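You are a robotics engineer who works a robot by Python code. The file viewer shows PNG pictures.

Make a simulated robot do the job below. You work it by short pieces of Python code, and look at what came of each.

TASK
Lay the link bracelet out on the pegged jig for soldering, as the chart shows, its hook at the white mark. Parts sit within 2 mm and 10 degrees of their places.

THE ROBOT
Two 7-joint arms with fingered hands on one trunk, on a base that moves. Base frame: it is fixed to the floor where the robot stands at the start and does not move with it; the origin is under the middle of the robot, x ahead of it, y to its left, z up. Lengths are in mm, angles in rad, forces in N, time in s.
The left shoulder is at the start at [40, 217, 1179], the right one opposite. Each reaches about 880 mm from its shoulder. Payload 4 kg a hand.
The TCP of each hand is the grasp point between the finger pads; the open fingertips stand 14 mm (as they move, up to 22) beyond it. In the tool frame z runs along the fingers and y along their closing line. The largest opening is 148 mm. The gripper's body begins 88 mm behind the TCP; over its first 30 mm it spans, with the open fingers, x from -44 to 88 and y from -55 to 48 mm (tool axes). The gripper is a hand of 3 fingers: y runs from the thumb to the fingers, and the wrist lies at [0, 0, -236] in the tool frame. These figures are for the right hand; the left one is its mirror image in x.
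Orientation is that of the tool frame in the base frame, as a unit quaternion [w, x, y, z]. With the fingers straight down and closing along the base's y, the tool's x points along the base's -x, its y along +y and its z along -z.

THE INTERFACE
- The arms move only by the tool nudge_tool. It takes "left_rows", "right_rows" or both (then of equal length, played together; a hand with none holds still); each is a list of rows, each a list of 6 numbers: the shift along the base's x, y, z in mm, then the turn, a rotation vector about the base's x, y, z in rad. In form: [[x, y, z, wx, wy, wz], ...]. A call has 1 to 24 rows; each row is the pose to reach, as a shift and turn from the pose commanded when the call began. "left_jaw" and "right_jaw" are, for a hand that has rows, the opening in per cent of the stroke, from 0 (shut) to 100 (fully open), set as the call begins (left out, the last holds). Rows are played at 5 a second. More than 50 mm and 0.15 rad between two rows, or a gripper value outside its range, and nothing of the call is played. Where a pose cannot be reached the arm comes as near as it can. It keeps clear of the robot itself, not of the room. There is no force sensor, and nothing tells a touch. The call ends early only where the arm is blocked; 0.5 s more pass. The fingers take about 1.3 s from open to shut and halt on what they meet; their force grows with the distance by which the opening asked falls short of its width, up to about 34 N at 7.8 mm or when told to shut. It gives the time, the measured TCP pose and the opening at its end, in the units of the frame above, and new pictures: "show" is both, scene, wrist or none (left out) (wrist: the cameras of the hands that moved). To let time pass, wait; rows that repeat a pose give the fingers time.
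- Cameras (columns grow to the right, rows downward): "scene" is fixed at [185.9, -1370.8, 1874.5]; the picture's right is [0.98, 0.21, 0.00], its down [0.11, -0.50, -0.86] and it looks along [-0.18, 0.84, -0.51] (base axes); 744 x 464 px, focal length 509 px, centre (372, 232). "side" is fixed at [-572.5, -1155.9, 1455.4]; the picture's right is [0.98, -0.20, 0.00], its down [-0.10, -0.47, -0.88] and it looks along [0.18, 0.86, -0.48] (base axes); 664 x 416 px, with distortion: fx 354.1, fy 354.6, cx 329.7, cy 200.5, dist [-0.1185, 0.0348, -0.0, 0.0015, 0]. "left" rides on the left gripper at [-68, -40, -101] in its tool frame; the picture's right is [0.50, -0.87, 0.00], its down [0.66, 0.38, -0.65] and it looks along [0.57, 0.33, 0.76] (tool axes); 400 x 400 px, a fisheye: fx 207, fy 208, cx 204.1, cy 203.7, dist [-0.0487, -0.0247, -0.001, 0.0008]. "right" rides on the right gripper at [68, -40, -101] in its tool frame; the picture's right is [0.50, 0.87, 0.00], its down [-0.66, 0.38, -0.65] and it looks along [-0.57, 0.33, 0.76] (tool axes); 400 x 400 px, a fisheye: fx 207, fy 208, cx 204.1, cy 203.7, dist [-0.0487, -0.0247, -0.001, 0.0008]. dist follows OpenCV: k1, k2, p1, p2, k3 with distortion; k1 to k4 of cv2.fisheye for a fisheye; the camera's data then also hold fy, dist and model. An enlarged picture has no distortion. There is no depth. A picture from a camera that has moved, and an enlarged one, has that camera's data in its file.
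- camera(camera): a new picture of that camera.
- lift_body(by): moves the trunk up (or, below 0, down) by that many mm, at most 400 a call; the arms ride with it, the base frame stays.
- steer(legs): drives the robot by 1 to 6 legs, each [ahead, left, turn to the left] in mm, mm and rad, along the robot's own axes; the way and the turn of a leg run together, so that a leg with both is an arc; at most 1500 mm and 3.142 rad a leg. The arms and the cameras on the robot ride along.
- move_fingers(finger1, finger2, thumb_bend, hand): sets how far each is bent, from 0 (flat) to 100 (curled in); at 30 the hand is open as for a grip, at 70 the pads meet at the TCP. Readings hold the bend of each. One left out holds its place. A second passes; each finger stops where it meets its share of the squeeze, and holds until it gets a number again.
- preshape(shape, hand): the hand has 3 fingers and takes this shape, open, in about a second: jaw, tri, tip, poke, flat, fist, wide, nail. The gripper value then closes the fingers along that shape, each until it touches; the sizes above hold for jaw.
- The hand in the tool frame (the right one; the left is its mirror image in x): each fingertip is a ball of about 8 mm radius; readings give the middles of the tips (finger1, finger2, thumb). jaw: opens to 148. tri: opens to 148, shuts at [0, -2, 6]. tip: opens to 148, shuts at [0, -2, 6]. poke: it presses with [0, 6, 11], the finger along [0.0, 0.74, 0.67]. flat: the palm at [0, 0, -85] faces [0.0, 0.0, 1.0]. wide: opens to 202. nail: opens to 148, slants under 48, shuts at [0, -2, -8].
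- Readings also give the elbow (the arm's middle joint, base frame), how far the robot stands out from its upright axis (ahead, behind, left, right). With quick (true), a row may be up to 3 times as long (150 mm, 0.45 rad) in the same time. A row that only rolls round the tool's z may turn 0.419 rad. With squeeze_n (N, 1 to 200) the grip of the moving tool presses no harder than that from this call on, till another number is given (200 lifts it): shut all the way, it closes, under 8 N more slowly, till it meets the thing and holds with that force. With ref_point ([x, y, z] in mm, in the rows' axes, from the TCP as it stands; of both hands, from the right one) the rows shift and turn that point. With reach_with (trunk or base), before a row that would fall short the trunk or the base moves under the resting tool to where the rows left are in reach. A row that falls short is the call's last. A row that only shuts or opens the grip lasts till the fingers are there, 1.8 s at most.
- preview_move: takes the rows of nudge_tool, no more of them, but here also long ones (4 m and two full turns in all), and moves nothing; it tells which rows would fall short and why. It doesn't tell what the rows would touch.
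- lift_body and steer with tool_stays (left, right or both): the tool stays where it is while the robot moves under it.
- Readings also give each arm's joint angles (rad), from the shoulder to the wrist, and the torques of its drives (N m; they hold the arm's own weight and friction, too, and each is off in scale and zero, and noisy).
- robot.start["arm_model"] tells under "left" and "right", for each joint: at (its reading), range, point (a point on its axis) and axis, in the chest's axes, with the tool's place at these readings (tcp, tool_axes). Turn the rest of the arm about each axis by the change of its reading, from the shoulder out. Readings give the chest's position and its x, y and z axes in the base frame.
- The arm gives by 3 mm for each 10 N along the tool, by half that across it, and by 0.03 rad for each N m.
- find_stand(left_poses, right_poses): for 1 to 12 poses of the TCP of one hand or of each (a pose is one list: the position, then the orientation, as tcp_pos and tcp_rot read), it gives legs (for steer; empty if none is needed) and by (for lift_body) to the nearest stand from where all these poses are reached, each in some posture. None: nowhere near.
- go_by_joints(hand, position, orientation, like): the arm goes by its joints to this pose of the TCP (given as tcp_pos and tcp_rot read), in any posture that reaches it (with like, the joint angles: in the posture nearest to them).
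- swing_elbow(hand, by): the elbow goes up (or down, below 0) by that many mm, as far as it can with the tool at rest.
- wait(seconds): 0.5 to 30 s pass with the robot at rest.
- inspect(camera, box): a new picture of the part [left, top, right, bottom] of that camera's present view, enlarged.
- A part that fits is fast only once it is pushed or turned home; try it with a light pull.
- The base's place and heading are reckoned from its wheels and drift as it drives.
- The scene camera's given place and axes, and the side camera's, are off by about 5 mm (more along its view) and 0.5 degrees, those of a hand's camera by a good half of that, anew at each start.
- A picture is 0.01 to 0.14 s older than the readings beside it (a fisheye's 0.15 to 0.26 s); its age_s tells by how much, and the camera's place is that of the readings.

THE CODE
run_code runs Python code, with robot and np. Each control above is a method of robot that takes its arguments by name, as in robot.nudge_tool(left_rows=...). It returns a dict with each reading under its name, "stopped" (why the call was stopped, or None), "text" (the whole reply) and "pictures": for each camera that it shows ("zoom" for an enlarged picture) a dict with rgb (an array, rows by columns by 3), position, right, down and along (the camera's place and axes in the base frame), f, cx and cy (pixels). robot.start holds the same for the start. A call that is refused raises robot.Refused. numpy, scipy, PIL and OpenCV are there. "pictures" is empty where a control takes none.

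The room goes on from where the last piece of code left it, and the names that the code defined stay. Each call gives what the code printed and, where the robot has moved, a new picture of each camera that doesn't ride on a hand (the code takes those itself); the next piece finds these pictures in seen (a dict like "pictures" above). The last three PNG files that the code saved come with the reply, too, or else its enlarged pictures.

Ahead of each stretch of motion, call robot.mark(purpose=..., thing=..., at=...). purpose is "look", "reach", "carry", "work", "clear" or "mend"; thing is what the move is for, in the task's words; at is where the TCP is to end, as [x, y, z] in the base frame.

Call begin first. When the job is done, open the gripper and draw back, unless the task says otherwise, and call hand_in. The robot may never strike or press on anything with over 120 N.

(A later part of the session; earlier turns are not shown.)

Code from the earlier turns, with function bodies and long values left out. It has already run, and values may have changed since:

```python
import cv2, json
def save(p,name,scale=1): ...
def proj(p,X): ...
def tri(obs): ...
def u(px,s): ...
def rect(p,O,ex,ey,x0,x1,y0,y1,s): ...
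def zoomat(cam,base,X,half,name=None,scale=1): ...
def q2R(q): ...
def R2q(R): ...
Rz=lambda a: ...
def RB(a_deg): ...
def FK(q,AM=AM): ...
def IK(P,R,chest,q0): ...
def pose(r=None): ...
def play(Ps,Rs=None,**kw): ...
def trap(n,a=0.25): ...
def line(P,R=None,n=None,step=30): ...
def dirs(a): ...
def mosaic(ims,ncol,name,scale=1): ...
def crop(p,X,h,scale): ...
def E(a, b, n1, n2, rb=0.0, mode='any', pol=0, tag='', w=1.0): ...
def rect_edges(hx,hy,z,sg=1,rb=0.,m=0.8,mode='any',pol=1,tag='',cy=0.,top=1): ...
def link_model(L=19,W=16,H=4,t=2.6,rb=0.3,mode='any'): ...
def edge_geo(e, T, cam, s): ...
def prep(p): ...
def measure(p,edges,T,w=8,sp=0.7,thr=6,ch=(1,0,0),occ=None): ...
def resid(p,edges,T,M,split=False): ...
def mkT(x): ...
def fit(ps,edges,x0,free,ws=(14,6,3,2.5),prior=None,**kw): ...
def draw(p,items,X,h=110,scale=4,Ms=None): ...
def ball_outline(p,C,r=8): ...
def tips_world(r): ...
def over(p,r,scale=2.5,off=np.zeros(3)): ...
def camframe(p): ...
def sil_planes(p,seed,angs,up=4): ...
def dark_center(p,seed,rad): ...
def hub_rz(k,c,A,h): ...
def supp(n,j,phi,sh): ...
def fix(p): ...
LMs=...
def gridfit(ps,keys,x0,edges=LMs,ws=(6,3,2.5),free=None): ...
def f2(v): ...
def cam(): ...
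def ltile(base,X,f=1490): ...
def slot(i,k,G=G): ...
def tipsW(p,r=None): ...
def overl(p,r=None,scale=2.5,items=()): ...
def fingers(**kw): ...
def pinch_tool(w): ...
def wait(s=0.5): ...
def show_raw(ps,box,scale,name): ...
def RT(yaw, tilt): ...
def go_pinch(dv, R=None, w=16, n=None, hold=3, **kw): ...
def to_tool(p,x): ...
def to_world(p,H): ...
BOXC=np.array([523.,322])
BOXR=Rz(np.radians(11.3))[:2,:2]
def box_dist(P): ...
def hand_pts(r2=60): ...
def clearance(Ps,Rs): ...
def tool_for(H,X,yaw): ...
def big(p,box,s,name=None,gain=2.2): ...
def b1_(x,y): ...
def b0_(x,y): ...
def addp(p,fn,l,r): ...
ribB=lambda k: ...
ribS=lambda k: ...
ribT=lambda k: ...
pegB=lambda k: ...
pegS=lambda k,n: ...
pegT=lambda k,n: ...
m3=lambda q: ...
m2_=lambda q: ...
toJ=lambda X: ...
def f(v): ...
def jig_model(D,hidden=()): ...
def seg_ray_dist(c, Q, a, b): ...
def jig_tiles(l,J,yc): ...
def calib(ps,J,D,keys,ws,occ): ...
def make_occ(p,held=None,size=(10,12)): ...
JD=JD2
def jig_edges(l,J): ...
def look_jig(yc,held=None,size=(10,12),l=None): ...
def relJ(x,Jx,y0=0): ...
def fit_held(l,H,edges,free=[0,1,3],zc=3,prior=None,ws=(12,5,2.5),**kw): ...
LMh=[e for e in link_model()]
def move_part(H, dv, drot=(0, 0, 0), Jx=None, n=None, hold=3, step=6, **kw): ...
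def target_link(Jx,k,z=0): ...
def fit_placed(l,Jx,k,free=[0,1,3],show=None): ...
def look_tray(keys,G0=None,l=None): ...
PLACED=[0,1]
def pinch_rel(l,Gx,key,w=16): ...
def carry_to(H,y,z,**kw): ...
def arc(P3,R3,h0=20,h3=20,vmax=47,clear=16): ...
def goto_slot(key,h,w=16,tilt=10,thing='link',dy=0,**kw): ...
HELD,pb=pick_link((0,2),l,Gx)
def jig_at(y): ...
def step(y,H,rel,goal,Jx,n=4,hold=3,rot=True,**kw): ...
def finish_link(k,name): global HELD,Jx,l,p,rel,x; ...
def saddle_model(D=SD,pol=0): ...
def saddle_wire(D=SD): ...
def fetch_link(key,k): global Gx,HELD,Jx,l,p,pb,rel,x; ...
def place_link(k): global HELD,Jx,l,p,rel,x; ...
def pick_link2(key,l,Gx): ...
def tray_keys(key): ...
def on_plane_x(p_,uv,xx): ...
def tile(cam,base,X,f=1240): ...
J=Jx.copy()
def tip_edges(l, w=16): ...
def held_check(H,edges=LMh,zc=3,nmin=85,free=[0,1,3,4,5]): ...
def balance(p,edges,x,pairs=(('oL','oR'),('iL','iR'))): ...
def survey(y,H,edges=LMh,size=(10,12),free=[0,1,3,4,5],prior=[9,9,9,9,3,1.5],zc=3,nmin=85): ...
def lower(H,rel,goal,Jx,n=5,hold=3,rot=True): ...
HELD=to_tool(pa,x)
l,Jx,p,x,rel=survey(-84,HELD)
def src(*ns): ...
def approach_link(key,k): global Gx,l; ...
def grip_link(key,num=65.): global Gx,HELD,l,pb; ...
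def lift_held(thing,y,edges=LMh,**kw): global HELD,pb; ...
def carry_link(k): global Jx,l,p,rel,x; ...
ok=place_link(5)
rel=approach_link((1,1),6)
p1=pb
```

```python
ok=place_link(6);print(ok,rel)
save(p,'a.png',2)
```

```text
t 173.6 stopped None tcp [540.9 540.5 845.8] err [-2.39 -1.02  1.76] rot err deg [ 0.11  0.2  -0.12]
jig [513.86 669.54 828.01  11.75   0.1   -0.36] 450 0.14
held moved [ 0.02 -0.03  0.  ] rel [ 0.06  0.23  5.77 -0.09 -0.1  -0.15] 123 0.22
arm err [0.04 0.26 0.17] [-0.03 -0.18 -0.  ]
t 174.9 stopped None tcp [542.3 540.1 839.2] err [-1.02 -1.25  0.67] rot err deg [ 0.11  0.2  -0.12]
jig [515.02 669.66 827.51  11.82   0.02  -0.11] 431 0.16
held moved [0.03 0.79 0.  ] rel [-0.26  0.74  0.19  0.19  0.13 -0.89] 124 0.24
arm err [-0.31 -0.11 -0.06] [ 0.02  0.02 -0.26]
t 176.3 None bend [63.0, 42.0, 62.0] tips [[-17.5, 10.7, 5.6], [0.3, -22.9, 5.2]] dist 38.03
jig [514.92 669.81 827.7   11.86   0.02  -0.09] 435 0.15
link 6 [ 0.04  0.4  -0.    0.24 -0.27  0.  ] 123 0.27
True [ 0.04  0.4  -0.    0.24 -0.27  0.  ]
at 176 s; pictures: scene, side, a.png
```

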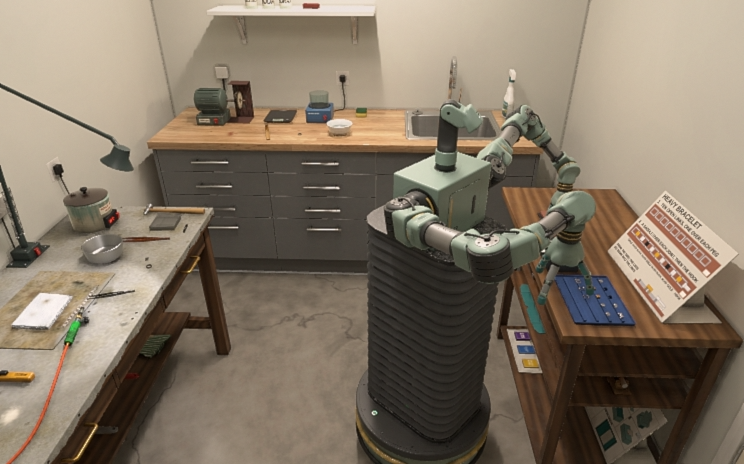

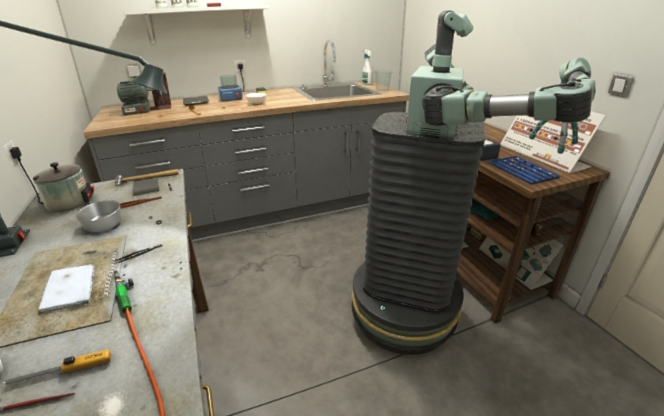

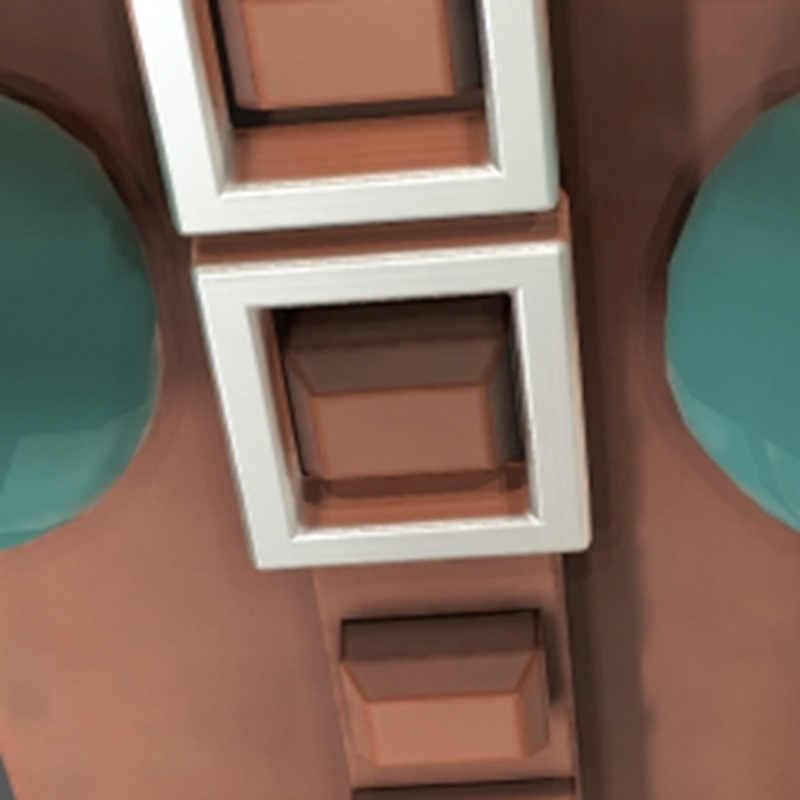

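```python
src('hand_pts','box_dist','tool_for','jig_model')
R,t=mkT(np.r_[J[:4],0,0])
for y in(-147,-168,-189):
    for z in (0,12):
        Pt,Rt_=tool_for(HELD,t+R@np.array([0,y,z]),J[3]);print(y,z,round(clearance([Pt],[Rt_]),1))
print(JD)
```

```text
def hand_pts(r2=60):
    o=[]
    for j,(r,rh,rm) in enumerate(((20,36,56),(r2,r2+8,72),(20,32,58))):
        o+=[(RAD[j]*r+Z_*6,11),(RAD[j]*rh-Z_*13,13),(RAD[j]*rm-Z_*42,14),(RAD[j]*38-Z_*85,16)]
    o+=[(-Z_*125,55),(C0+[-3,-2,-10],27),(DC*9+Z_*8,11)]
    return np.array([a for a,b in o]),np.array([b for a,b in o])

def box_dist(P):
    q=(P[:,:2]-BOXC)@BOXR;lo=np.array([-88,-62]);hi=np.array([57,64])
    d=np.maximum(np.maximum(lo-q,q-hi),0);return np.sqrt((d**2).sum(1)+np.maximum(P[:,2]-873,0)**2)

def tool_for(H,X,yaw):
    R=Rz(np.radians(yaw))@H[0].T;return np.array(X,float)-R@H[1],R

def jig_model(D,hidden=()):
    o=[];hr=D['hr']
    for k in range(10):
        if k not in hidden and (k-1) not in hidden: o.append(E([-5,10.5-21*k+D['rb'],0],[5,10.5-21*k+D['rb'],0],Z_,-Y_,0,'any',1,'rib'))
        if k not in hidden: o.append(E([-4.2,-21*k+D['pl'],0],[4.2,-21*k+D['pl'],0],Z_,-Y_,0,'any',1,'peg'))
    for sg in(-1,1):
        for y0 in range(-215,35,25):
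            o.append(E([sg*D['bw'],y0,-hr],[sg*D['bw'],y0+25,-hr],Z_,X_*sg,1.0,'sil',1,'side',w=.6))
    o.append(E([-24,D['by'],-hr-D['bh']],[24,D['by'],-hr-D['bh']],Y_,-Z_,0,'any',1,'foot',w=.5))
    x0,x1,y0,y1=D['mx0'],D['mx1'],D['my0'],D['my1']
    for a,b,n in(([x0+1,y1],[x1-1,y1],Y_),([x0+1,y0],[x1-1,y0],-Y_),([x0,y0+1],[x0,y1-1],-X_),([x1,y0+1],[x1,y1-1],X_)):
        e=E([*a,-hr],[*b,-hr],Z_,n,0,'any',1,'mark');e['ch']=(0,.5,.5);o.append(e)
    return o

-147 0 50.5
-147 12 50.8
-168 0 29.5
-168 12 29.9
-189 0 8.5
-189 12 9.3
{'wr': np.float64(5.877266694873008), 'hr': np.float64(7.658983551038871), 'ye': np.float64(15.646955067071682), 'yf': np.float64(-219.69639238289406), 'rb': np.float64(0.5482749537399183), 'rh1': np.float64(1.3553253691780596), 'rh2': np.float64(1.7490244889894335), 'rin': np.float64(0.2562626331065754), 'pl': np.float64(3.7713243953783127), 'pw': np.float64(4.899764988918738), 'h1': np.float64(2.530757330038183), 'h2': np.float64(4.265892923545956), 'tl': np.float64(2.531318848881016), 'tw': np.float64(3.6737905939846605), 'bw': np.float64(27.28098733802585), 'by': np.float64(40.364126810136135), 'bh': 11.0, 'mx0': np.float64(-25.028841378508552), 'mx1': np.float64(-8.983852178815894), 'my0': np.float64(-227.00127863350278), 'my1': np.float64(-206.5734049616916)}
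at 176 s; pictures: none, as the robot has not moved
```

```python
rel=approach_link((1,2),7)
assert np.abs(rel[:2]).max()<3 and 9<rel[2]<16
grip_link((1,2));p1=pb
lift_held('eighth link to its peg',-21*7)
carry_link(7)
mosaic([p1,pb,p],3,'a.png',1.2)
```

```text
arc len 505 rows 15 step 45 up 100 120 clear 19 top 916
t 180.2 stopped None tcp [596.5 102.1 830.5] err [-1.48 -1.38  1.42] rot err deg [-0.01  0.11 -0.31]
[62.0, 42.0, 62.0] [[-18.6, 12.6, 6.4], [51.9, 29.8, 5.9], [0.3, -22.9, 5.2]]
tray [570.13  15.67 811.17  10.21  -0.72   0.  ] 0.43 267
pinch rel [ 1.16 -0.26 11.88]
t 181.7 stopped None tcp [594.8 102.1 820.9] err [-1.92 -1.83  1.2 ] rot err deg [-0.01  0.11 -0.31]
tray [569.44  15.4  811.82  10.21  -0.71   0.  ] 0.33 264
pinch rel [-0.4  -0.19  3.31] move err [-0.4  -0.59  0.81]
t 183.1 None bend [64.0, 42.0, 65.0] tips [[-16.9, 9.2, 6.4], [0.1, -15.7, 5.6]] dist 30.16
t 184.1 bend [65.0, 42.0, 64.0] tips [[-13.8, 9.6, 6.2], [-0.1, -17.6, 6.3]] dist 30.46 [596.2, 102.2, 821.5]
held True moved [-0.61 -1.83 -0.  ] [ 3.94 -1.14 -0.16] 124 0.23 tips [[-13.8, 9.6, 6.2], [-0.1, -17.6, 6.3]]
t 185.4 stopped None tcp [595.  104.  831.9] err [-1.72  0.07  0.2 ] rot err deg [-0.07  0.05  0.21]
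held True moved [-0.14  0.19  0.  ] [-0.35  0.17  1.29] 120 0.27 tips [[-13.8, 9.6, 6.2], [-0.1, -17.6, 6.3]]
arc len 475 rows 14 step 46 up 110 90 clear 19 top 916
t 189.1 stopped None tcp [545.8 518.6 850.3] err [-2.75 -0.93  0.11] rot err deg [0.18 0.21 0.15]
[65.0, 42.0, 65.0] [[-13.8, 9.6, 6.2], [51.9, 29.8, 5.9], [-0.1, -17.6, 6.3]]
jig [515.95 669.26 826.95  11.81   0.18  -0.06] 381 0.14
held moved [ 0.12 -0.15  0.  ] rel [-0.82  0.89 11.06  1.6   0.05  0.53] 118 0.27
arrival err [-0.94  1.04 -0.94]
at 189 s; pictures: scene, side, a.png
```

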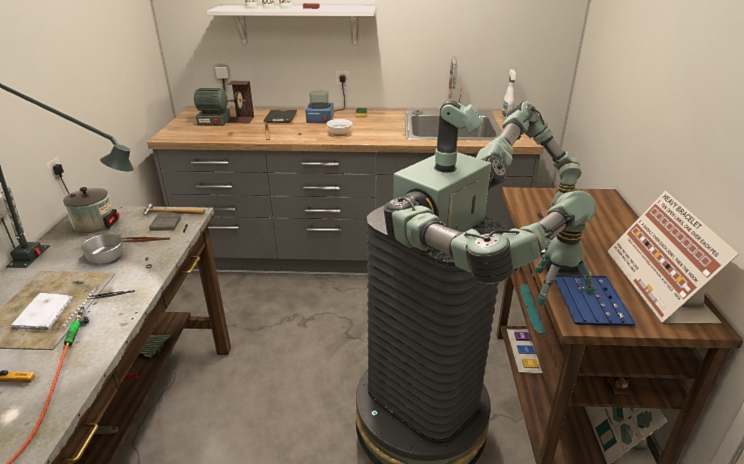

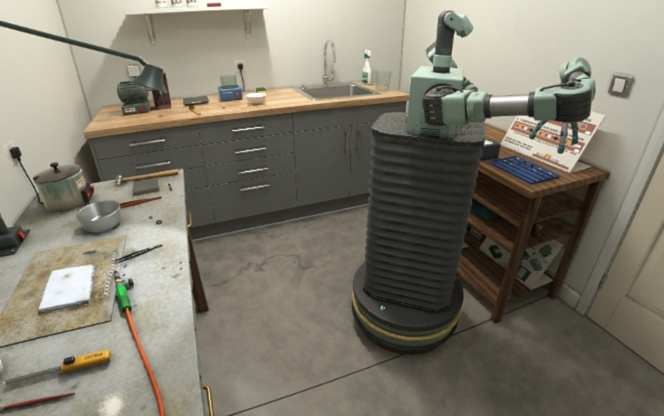

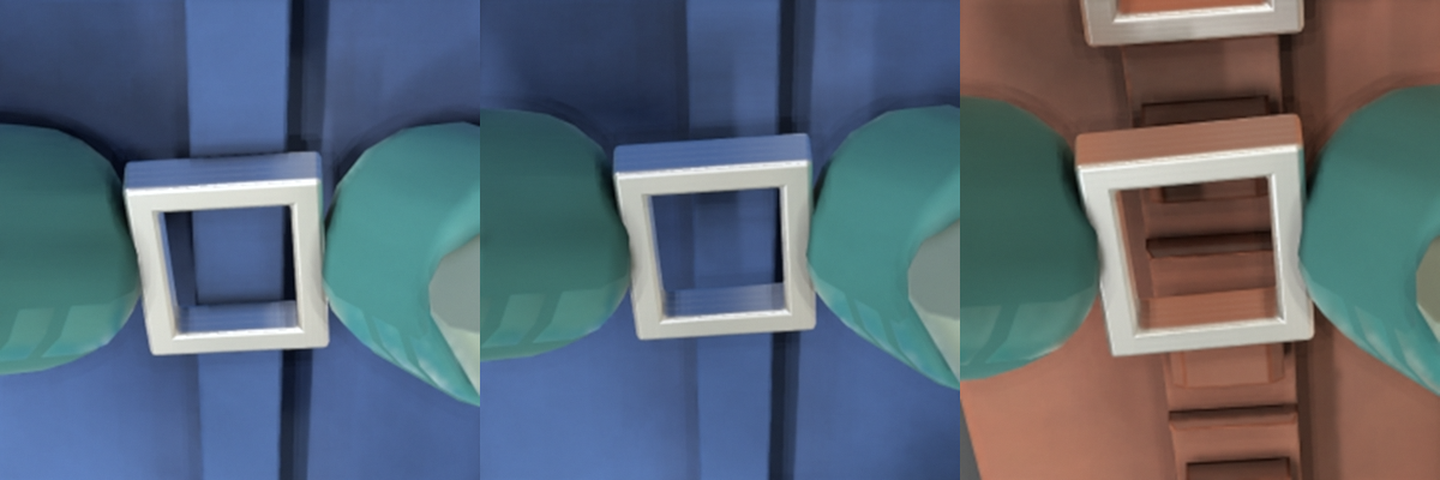

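```python
ok=place_link(7);print(ok,rel)
save(p,'a.png',2)
```

```text
t 190.6 stopped None tcp [547.4 518.2 845. ] err [-1.85 -0.61  0.27] rot err deg [0.42 0.11 0.31]
jig [515.84 670.72 828.12  11.69   0.21  -0.02] 380 0.17
held moved [ 0.02 -0.02 -0.  ] rel [ 0.62 -0.74  6.14  0.09 -0.07  0.07] 119 0.25
arm err [ 0.6  -0.71  0.54] [0.13 0.01 0.03]
t 191.9 stopped None tcp [546.5 518.3 842.9] err [-2.19 -0.97  1.9 ] rot err deg [0.42 0.11 0.31]
jig [515.52 670.21 827.95  11.75   0.14  -0.06] 388 0.15
held moved [-0.03  0.    0.  ] rel [-0.31  0.59  3.18 -0.08  0.11  0.26] 117 0.2
arm err [-0.44  0.77  0.78] [-0.03  0.1   0.07]
t 193.2 stopped None tcp [546.2 518.3 839.7] err [-2.81 -0.6   1.63] rot err deg [0.42 0.11 0.31]
jig [515.59 668.83 828.    11.67   0.1   -0.39] 395 0.14
held moved [ 0.28 -0.07 -0.  ] rel [-0.37 -0.8  -0.24  0.19  0.76  0.21] 118 0.26
arm err [-0.58 -0.88 -0.48] [-0.03  0.02  0.36]
t 194.6 None bend [63.0, 42.0, 63.0] tips [[-17.9, 11.7, 6.2], [0.3, -20.1, 5.6]] dist 36.64
jig [515.61 668.85 827.91  11.68   0.06  -0.44] 396 0.14
link 7 [-0.11  0.39  0.    0.56  0.01  0.  ] 114 0.41
True [-0.11  0.39  0.    0.56  0.01  0.  ]
at 195 s; pictures: scene, side, a.png
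```

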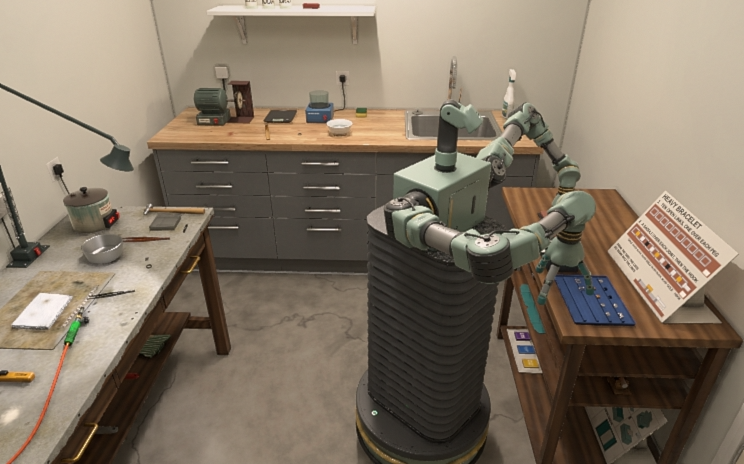

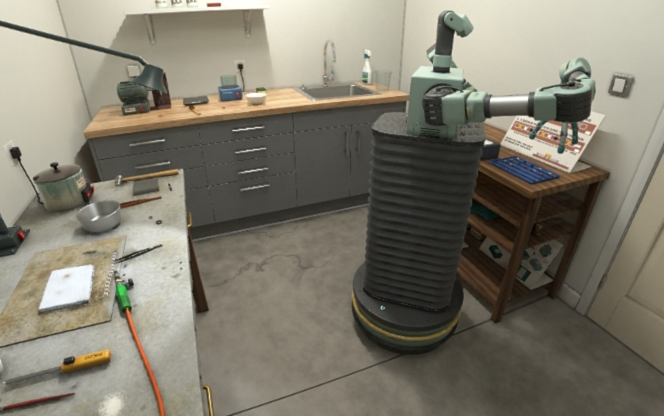

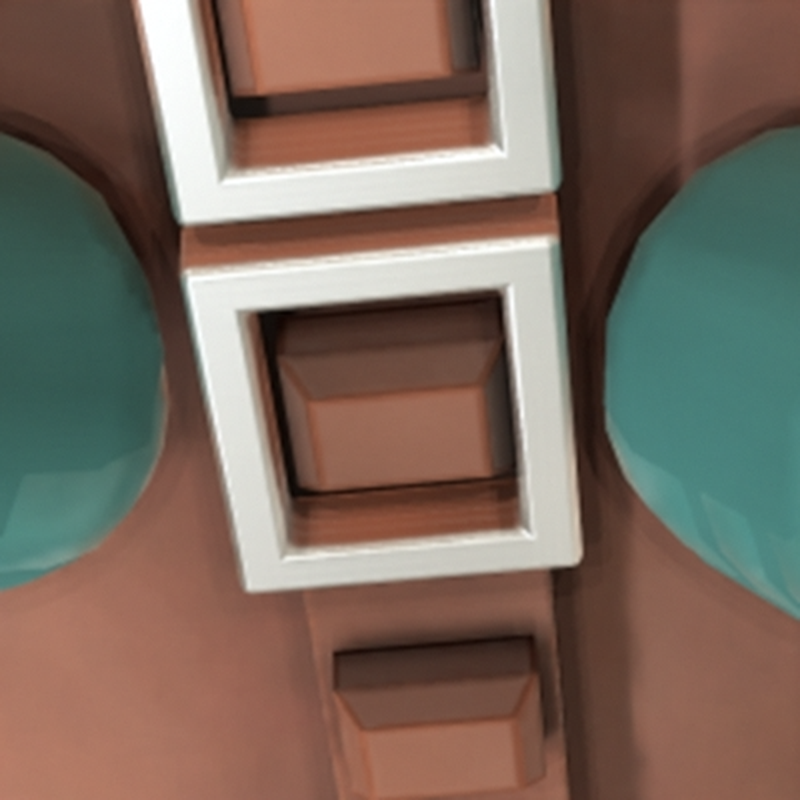

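```python
rel=approach_link((1,3),8)
assert np.abs(rel[:2]).max()<3 and 9<rel[2]<16
grip_link((1,3));p1=pb
lift_held('ninth link to its peg',-21*8)
carry_link(8)
mosaic([p1,pb,p],3,'a.png',1.2)
```

```text
arc len 446 rows 14 step 43 up 110 120 clear 19 top 920
t 198.3 stopped None tcp [587.1 148.1 830.5] err [-2.13 -0.39  1.12] rot err deg [0.13 0.21 0.2 ]
[62.0, 42.0, 62.0] [[-19.6, 11.2, 6.2], [51.9, 29.8, 5.9], [0.2, -22.7, 6.9]]
tray [570.35  17.   811.02  10.33   0.16   0.  ] 0.27 234
pinch rel [-0.54  0.62 11.86]
t 199.8 stopped None tcp [588.1 148.6 821.1] err [-1.7   0.24  1.07] rot err deg [0.13 0.21 0.2 ]
tray [570.13  15.57 811.12  10.19  -0.08   0.  ] 0.24 229
pinch rel [0.44 0.   2.9 ] move err [ 0.44 -0.4   0.4 ]
t 201.2 None bend [64.0, 42.0, 65.0] tips [[-17.3, 8.3, 5.8], [-0.3, -17.6, 6.4]] dist 30.99
t 202.2 bend [65.0, 42.0, 65.0] tips [[-15.2, 8.1, 5.4], [-0.3, -17.6, 6.4]] dist 29.72 [588.1, 148.5, 821.1]
held True moved [ 0.44 -0.82 -0.  ] [ 5.13 -0.2  -0.23] 122 0.19 tips [[-15.2, 8.1, 5.4], [-0.3, -17.6, 6.4]]
t 203.7 stopped None tcp [588.6 146.7 832.8] err [-1.2  -1.66  0.77] rot err deg [0.13 0.21 0.2 ]
held True moved [-0.27 -0.56 -0.  ] [ 0.79 -0.5   2.91] 121 0.17 tips [[-13.3, 10.8, 5.6], [-0.3, -17.6, 6.4]]
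arc len 418 rows 13 step 45 up 110 100 clear 17 top 920
t 207.1 stopped None tcp [551.7 496.4 849.9] err [-1.36 -1.87 -0.52] rot err deg [ 0.14  0.17 -0.27]
[65.0, 42.0, 65.0] [[-13.3, 10.8, 5.6], [51.9, 29.8, 5.9], [-0.3, -17.6, 6.4]]
jig [515.63 669.79 828.79  11.88   0.33  -0.02] 189 0.08
held moved [ 0.29  0.2  -0.  ] rel [ 0.09 -0.64 11.3  -0.45  0.18 -0.06] 122 0.24
arrival err [-0.2  -0.84 -0.7 ]
at 207 s; pictures: scene, side, a.png
```

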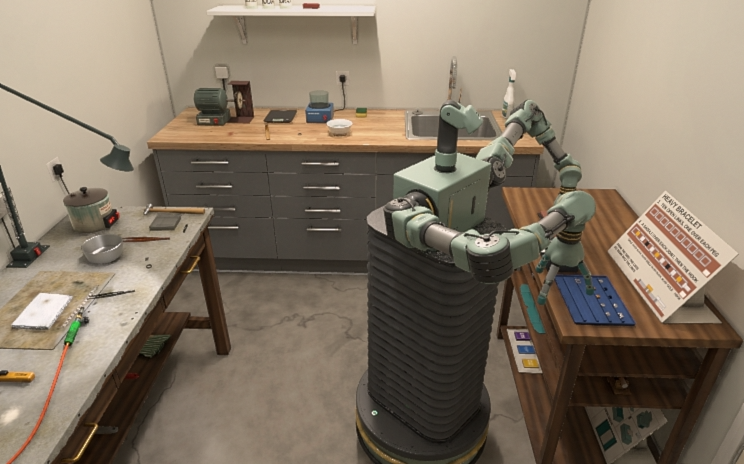

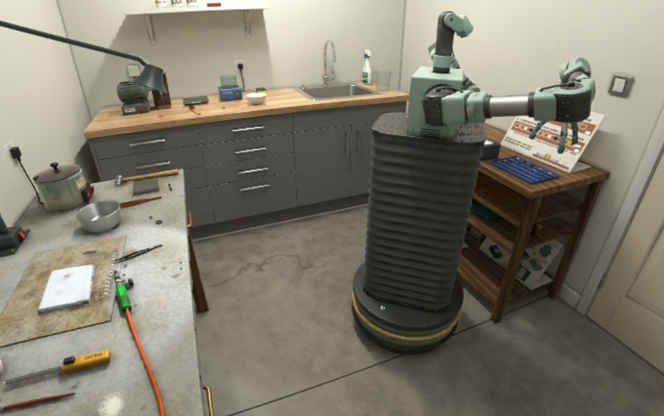

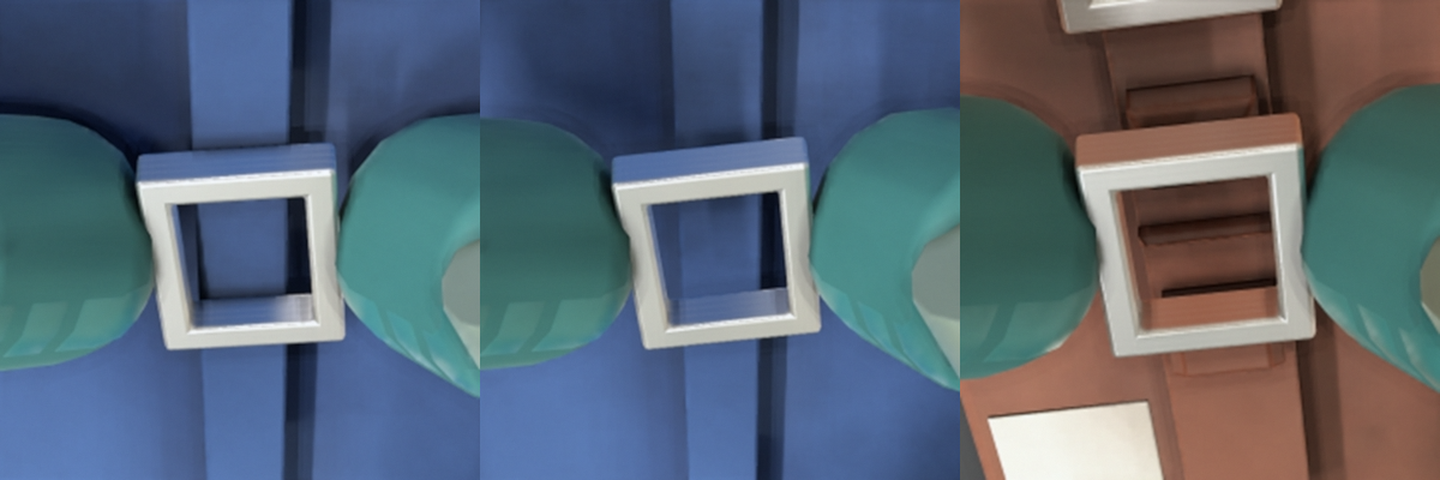

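```python
for k in(5,6,7):
    try: fit_placed(l,Jx,k,[0,1,3])
    except Exception as e: print(k,e)
ok=place_link(8);print(ok,rel)
save(p,'a.png',2)
```

```text
link 5 [-0.2  -0.01  0.    0.73  0.    0.  ] 100 0.25
link 6 [ 0.08  0.59 -0.    0.26  0.    0.  ] 131 0.25
link 7 [-0.38  0.47 -0.    0.09  0.    0.  ] 131 0.39
t 208.6 stopped None tcp [552.6 499.6 845.2] err [-0.3   0.65  0.46] rot err deg [ 0.36  0.29 -0.22]
jig [515.49 668.92 828.72  11.68   0.69  -0.02] 200 0.1
held moved [ 0.13 -0.02 -0.  ] rel [ 0.39  1.34  7.88  0.19 -0.16  0.05] 121 0.26
arm err [0.26 1.36 2.28] [ 0.18 -0.16  0.05]
t 209.9 stopped None tcp [551.9 496.1 842.4] err [-0.91 -1.85  0.95] rot err deg [ 0.36  0.29 -0.22]
jig [515.82 668.49 829.16  11.71   0.57   0.  ] 198 0.1
held moved [-0.11 -0.06  0.  ] rel [ 0.87  0.2   4.58  0.2  -0.39  0.1 ] 121 0.3
arm err [ 0.89 -0.07 -0.02] [-0.02  0.07  0.07]
t 211.7 stopped None tcp [551.6 497.5 837.7] err [-0.59 -0.21  0.59] rot err deg [ 0.36  0.29 -0.22]
jig [515.86 670.06 829.45  11.7    0.25   0.04] 209 0.12
held moved [ 0.46  0.39 -0.  ] rel [ 0.47  0.22 -0.22 -0.95 -0.96 -0.61] 122 0.24
arm err [-0.21 -0.23 -0.47] [-0.02  0.24 -0.07]
t 213.1 None bend [62.0, 42.0, 62.0] tips [[-19.6, 10.3, 5.9], [0.0, -22.5, 5.7]] dist 38.21
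jig [515.56 670.04 829.42  11.71   0.22   0.03] 213 0.15
link 8 [ 0.22  0.44 -0.   -1.88 -0.4  -0.01] 111 0.31
True [ 0.22  0.44 -0.   -1.88 -0.4  -0.01]
at 213 s; pictures: scene, side, a.png
```

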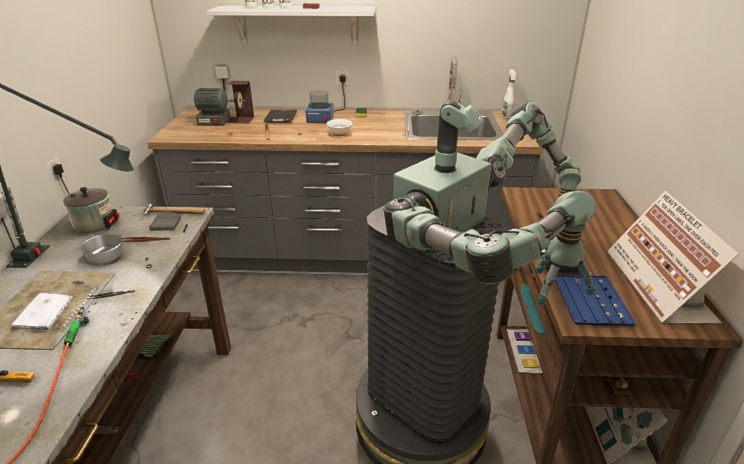

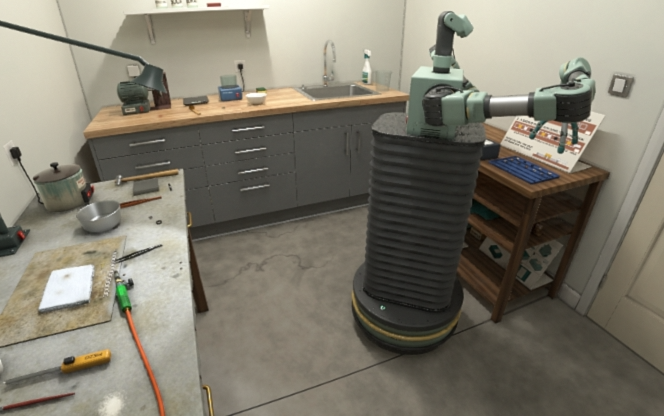

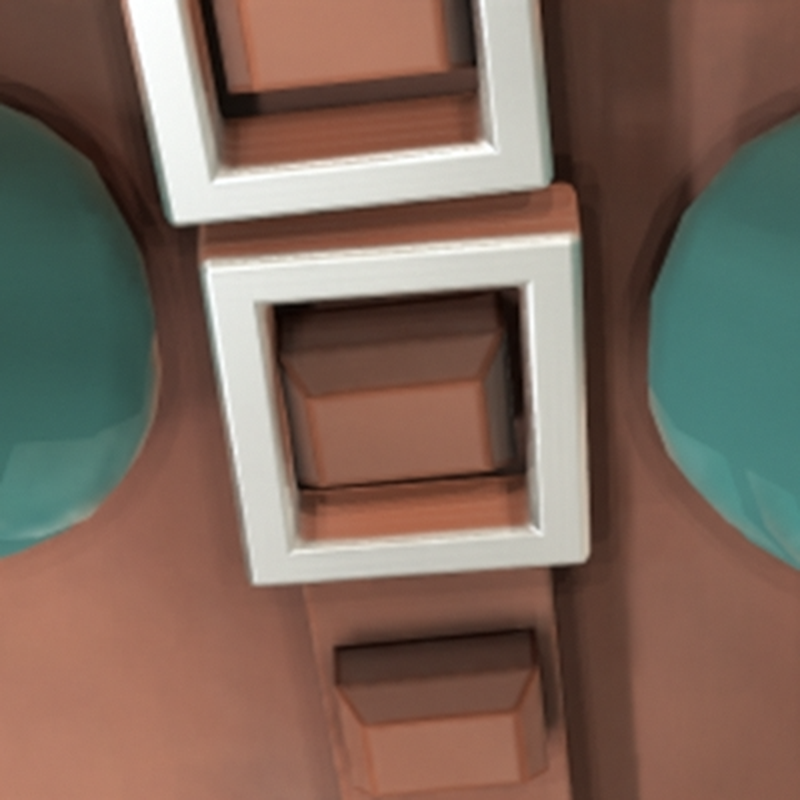

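```python
l=cam();im=overl(l,scale=2.5)
R,t=mkT(Jx)
cs=[BOXC+BOXR@np.array(q) for q in([-88,-62],[57,-62],[57,64],[-88,64])];print(cs)
for z in(800,873):
    for i in range(4):
        P=np.array([np.r_[cs[i]+(cs[(i+1)%4]-cs[i])*s,z] for s in np.linspace(0,1,30)])
        ok=((P-l['position'])@l['along'])>5
        if ok.sum()>2:
            uv=(proj(l,P[ok])+.5)*2.5-.5;cv2.polylines(im,[(uv*16).astype(np.int32)],False,(255,255,0),1,cv2.LINE_AA,4)
save({'rgb':im},'a.png')
print((tipsW(l)-t)@R)
```

```text
[array([448.85, 243.96]), array([591.04, 272.37]), array([566.35, 395.93]), array([424.17, 367.52])]
[[ -18.12 -162.23    1.84]
 [  -6.32 -235.27   14.05]
 [  19.77 -166.69    3.73]]
at 213 s; pictures: a.png
```

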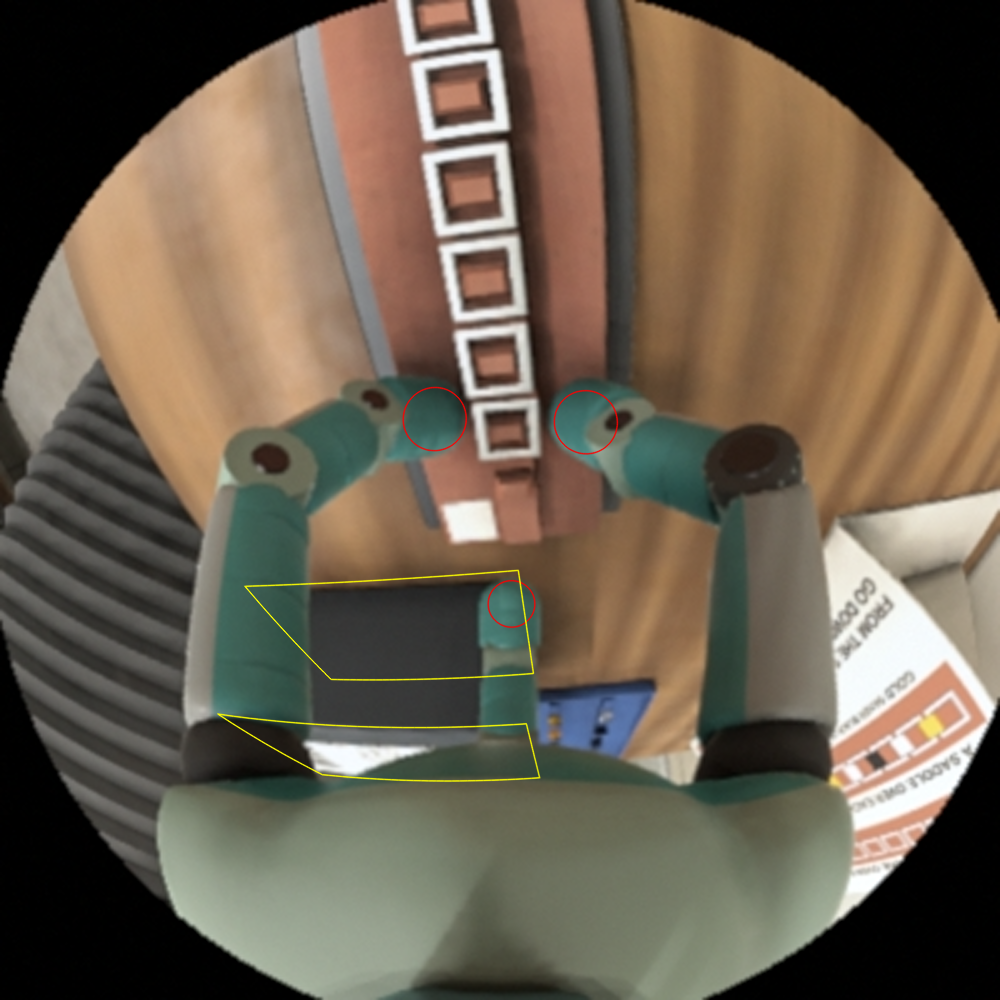

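```python
LOFF={0:(-.46,-.66,.3),1:(-.38,-.6,.3),2:(-.34,-.11,.3),3:(-.36,.23,.3),4:(.47,.46,.3),5:(-.27,.07,.3),6:(.05,.45,.25),7:(-.3,.44,.3),8:(.22,.44,-1.9)}
def moved_edges(edges,x,wt=1.):
    R,t=mkT(x);o=[]
    for e in edges:
        e=dict(e);e['a']=R@e['a']+t;e['b']=R@e['b']+t;e['n1']=R@e['n1'];e['n2']=R@e['n2'];e['w']=e['w']*wt;o.append(e)
    return o
def link_x(k): o=LOFF[k];return [o[0],-21*k+o[1],0,o[2],0,0]
print([(e['tag'],e['mode'],e['pol'],e['w']) for e in LMs]);print([(e['tag'],e['mode'],e['pol'],e['w']) for e in LMh])
_jig_edges0=jig_edges
def jig_edges(l,J):
    o=_jig_edges0(l,J);R,t=mkT(J);c=(l['position']-t)@R
    for k in PLACED:
        if k in LOFF and c[1]-55<-21*k<c[1]+15: o+=moved_edges(LMs,link_x(k),.35)
    return o
l,Jx=look_jig(-168,None)
for k in(4,5,6,7,8):
    try: fit_placed(l,Jx,k,[0,1,3])
    except Exception as e: print(k,e)
print((l['position']-Jx[:3])@mkT(Jx)[0])
```

```text
[('oL', 'any', 1, 1.0), ('oF', 'any', 1, 1.0), ('oR', 'any', 1, 1.0), ('oN', 'any', 1, 1.0), ('iF', 'any', 1, 1.0), ('iN', 'any', 1, 1.0), ('iL', 'sil', 1, 1.0), ('iR', 'sil', 1, 1.0)]
[('oL', 'any', 1, 0.4), ('oF', 'any', 1, 1.0), ('oR', 'any', 1, 0.4), ('oN', 'any', 1, 1.0), ('iL', 'any', 1, 0.4), ('iF', 'any', 1, 0.4), ('iR', 'any', 1, 0.4), ('iN', 'any', 1, 1.0)]
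jig [515.26 670.24 829.03  11.77   0.03  -0.46] 292 0.15
link 4 [ 0.02 81.07 -0.05  0.26  0.    0.  ] 0 nan
link 5 [-0.1   0.05  0.    0.46  0.    0.  ] 95 0.22
link 6 [ 0.17  0.45 -0.    0.32  0.    0.  ] 120 0.31
link 7 [-0.06  0.38  0.    0.41  0.    0.  ] 131 0.28
link 8 [ 0.33  0.32 -0.   -1.78 -0.01 -0.  ] 110 0.39
[  6.61 -81.73 102.65]
at 213 s; pictures: 1138_zoom.png, 1139_zoom.png, 1140_zoom.png
```

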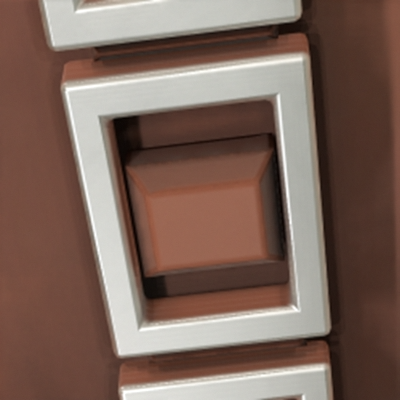

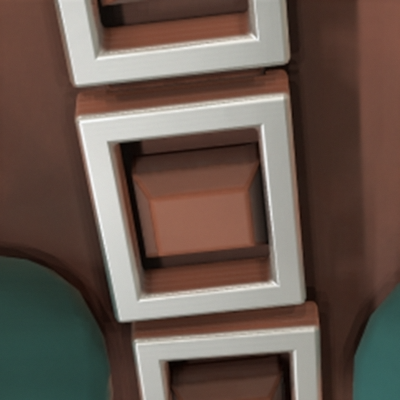

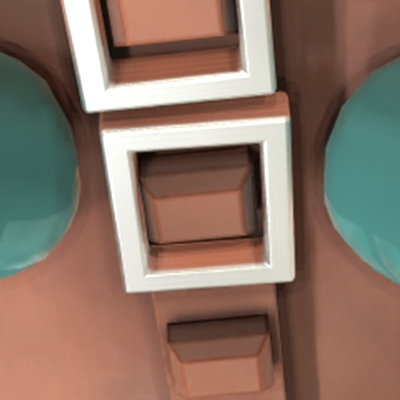

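```python
def jig_edges(l,J):
    o=_jig_edges0(l,J);R,t=mkT(J);c=(l['position']-t)@R
    for k in PLACED:
        if k in LOFF and c[1]-76<-21*k<c[1]-20: o+=moved_edges(LMs,link_x(k),.35)
    return o
LOFF.update({5:(-.2,.06,.4),6:(.1,.45,.3),7:(-.15,.4,.35),8:(.28,.38,-1.8)})
rel=approach_link((1,4),9)
assert np.abs(rel[:2]).max()<3 and 9<rel[2]<16
grip_link((1,4));p1=pb
lift_held('tenth link to its peg',-21*9)
R,t=mkT(np.r_[J[:4],0,0]);Pt,Rt_=tool_for(HELD,t+R@np.array([0,-189,0]),J[3]);c=clearance([Pt],[Rt_]);print('clear',c);assert c>4
carry_link(9)
mosaic([p1,pb,p],3,'a.png',1.2)
```

```text
arc len 402 rows 13 step 43 up 120 140 clear 16 top 931
t 216.6 stopped None tcp [580.9 191.7 832. ] err [-0.62 -0.9   1.87] rot err deg [ 0.04  0.21 -0.32]
[62.0, 42.0, 62.0] [[-19.6, 10.3, 5.9], [51.9, 29.8, 5.9], [0.0, -22.5, 5.7]]
tray [570.91  16.89 810.7   10.45  -0.     0.  ] 0.22 120
pinch rel [ 0.12 -0.08 13.08]
t 218.0 stopped None tcp [579.8 192.1 820. ] err [-1.52 -0.95  0.45] rot err deg [ 0.14  0.17 -0.31]
tray [571.91  15.21 811.86  10.43  -0.01   0.  ] 0.22 120
pinch rel [-0.07  0.54  2.66] move err [-0.07  0.14  0.16]
t 219.4 None bend [64.0, 42.0, 65.0] tips [[-16.4, 10.2, 5.8], [0.3, -16.2, 5.4]] dist 31.24
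t 220.4 bend [65.0, 42.0, 65.0] tips [[-14.1, 10.2, 4.9], [-0.2, -18.0, 6.2]] dist 31.47 [580.2, 192.3, 819.8]
held True moved [ 0.74 -1.04 -0.  ] [ 4.95 -0.43 -0.03] 122 0.18 tips [[-14.1, 10.2, 4.9], [-0.2, -18.0, 6.2]]
t 222.2 stopped None tcp [580.4 192.5 832.3] err [-0.92 -0.55  0.75] rot err deg [ 0.09  0.06 -0.3 ]
held True moved [-0.31  0.36  0.  ] [-0.56  1.58  1.24] 121 0.24 tips [[-16.2, 7.6, 6.3], [-0.2, -18.0, 6.2]]
clear 6.618481606755481
arc len 350 rows 12 step 42 up 100 90 clear 5 top 913
t 225.4 stopped None tcp [556.2 478.  852.8] err [-0.73 -0.47  1.9 ] rot err deg [ 0.25  0.04 -0.29]
[64.0, 42.0, 65.0] [[-15.4, 9.1, 5.7], [51.9, 29.8, 5.9], [-0.2, -18.0, 6.2]]
jig [515.38 669.15 828.85  11.92   0.2   -0.4 ] 325 0.09
held moved [-1.   -1.39  0.  ] rel [ 0.44 -1.33 14.1  -3.7  -1.79  0.88] 48 0.15
Traceback (most recent call last):
  File "code103", line 12, in <module>
    carry_link(9)
    ~~~~~~~~~~^^^
  File "code89", line 29, in carry_link
    l,Jx,p,x,rel=survey(-21*k,HELD);hs=relJ(to_world(l,HELD),Jx,-21*k);print('arrival err',hs[:3]-[0,0,12])
                 ~~~~~~^^^^^^^^^^^^
  File "code84", line 12, in survey
    assert inf['n']>=nmin and inf['med']<.65 and np.abs(x-x0)[:3].max()<2.5 and np.abs(Jx-J)[:3].max()<4,'poor fit'
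           ^^^^^^^^^^^^^^^^^^^^^^^^^^^^^^^^^^^^^^^^^^^^^^^^^^^^^^^^^^^^^^^^^^^^^^^^^^^^^^^^^^^^^^^^^^^^^
AssertionError: poor fit
at 225 s; pictures: scene, side, 1165_zoom.png, 1166_zoom.png, 1167_zoom.png
```

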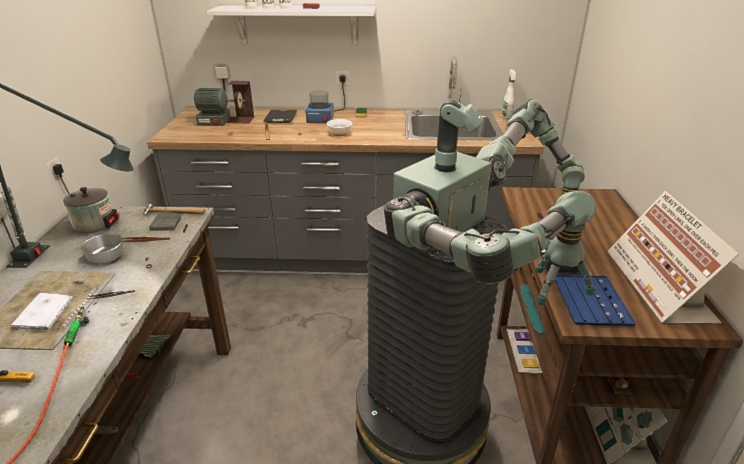

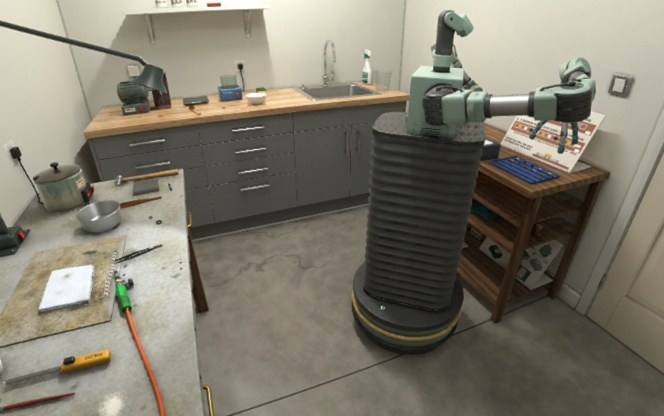

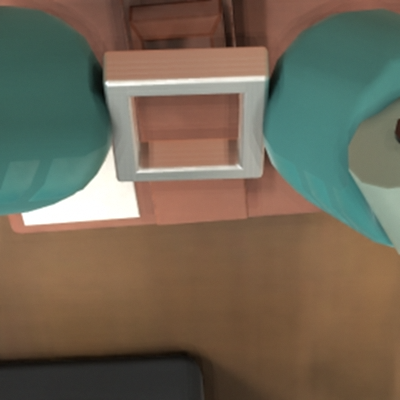

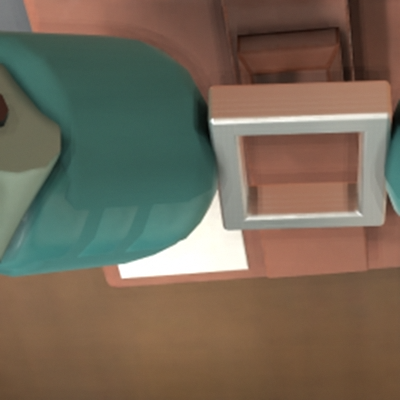

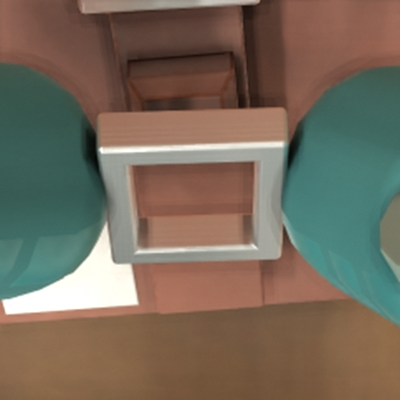

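```python
l,Jx=look_jig(-189,HELD);x0=to_world(l,HELD);p=ltile(l,x0[:3]+[0,0,3],1490)
res=[]
for pit in(10,20,30):
    xx=x0.copy();xx[4]+=pit;R0_,t0_=mkT(x0);R1_,_=mkT(xx);xx[:3]=t0_+R0_@[0,0,2]-R1_@[0,0,2]
    x,inf=fit(p,LMh,xx,[0,1,3,4],ws=(20,10,5));x,inf=fit(p,LMh,x,[0,1,3,4,5],prior=[9,9,9,9,9,2],ws=(4,2.5));print(pit,relJ(x,Jx,-189),inf['n'],inf['med']);res.append((inf['n']-60*inf['med'],x))
x=max(res,key=lambda t:t[0])[1]
x2,inf=fit(p,LMh,x,[0,1,2,3,4,5],ws=(3,2.5));print('free z',relJ(x2,Jx,-189),inf['n'],inf['med'])
save({'rgb':overl(p,items=[(LMh,mkT(x),(255,0,255))])},'a.png')
im=overl(l,scale=2.5)
for z in(800,873):
    for i in range(4):
        P=np.array([np.r_[cs[i]+(cs[(i+1)%4]-cs[i])*s,z] for s in np.linspace(0,1,30)])
        ok=((P-l['position'])@l['along'])>5
        if ok.sum()>2:
            uv=(proj(l,P[ok])+.5)*2.5-.5;cv2.polylines(im,[(uv*16).astype(np.int32)],False,(255,255,0),1,cv2.LINE_AA,4)
save({'rgb':im},'b.png');mosaic([p1,pb],2,'c.png',1.5)
R,t=mkT(Jx);print((tipsW(l)-t)@R-[0,-189,0]);print(relJ(x0,Jx,-189))
```

```text
jig [515.38 669.14 828.88  11.92   0.21  -0.41] 325 0.1
10 [ 1.44  2.96 14.11 -4.21 17.68  1.09] 79 0.14933611641348457
20 [ 0.79  3.08 14.21 -2.97 17.72  0.08] 77 0.1970461631927641
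30 [ 1.13 -0.17 14.37 -5.97 35.84  2.23] 76 0.17792383690713096
free z [ 1.15  0.96 12.   -4.18 16.97  1.09] 76 0.1810387485642394
[[-14.56   2.76  16.99]
 [ -4.55 -66.49  30.64]
 [ 16.38   0.12  16.99]]
[ 1.44  0.06 14.09 -0.38 -0.2   0.51]
at 225 s; pictures: a.png, b.png, c.png
```

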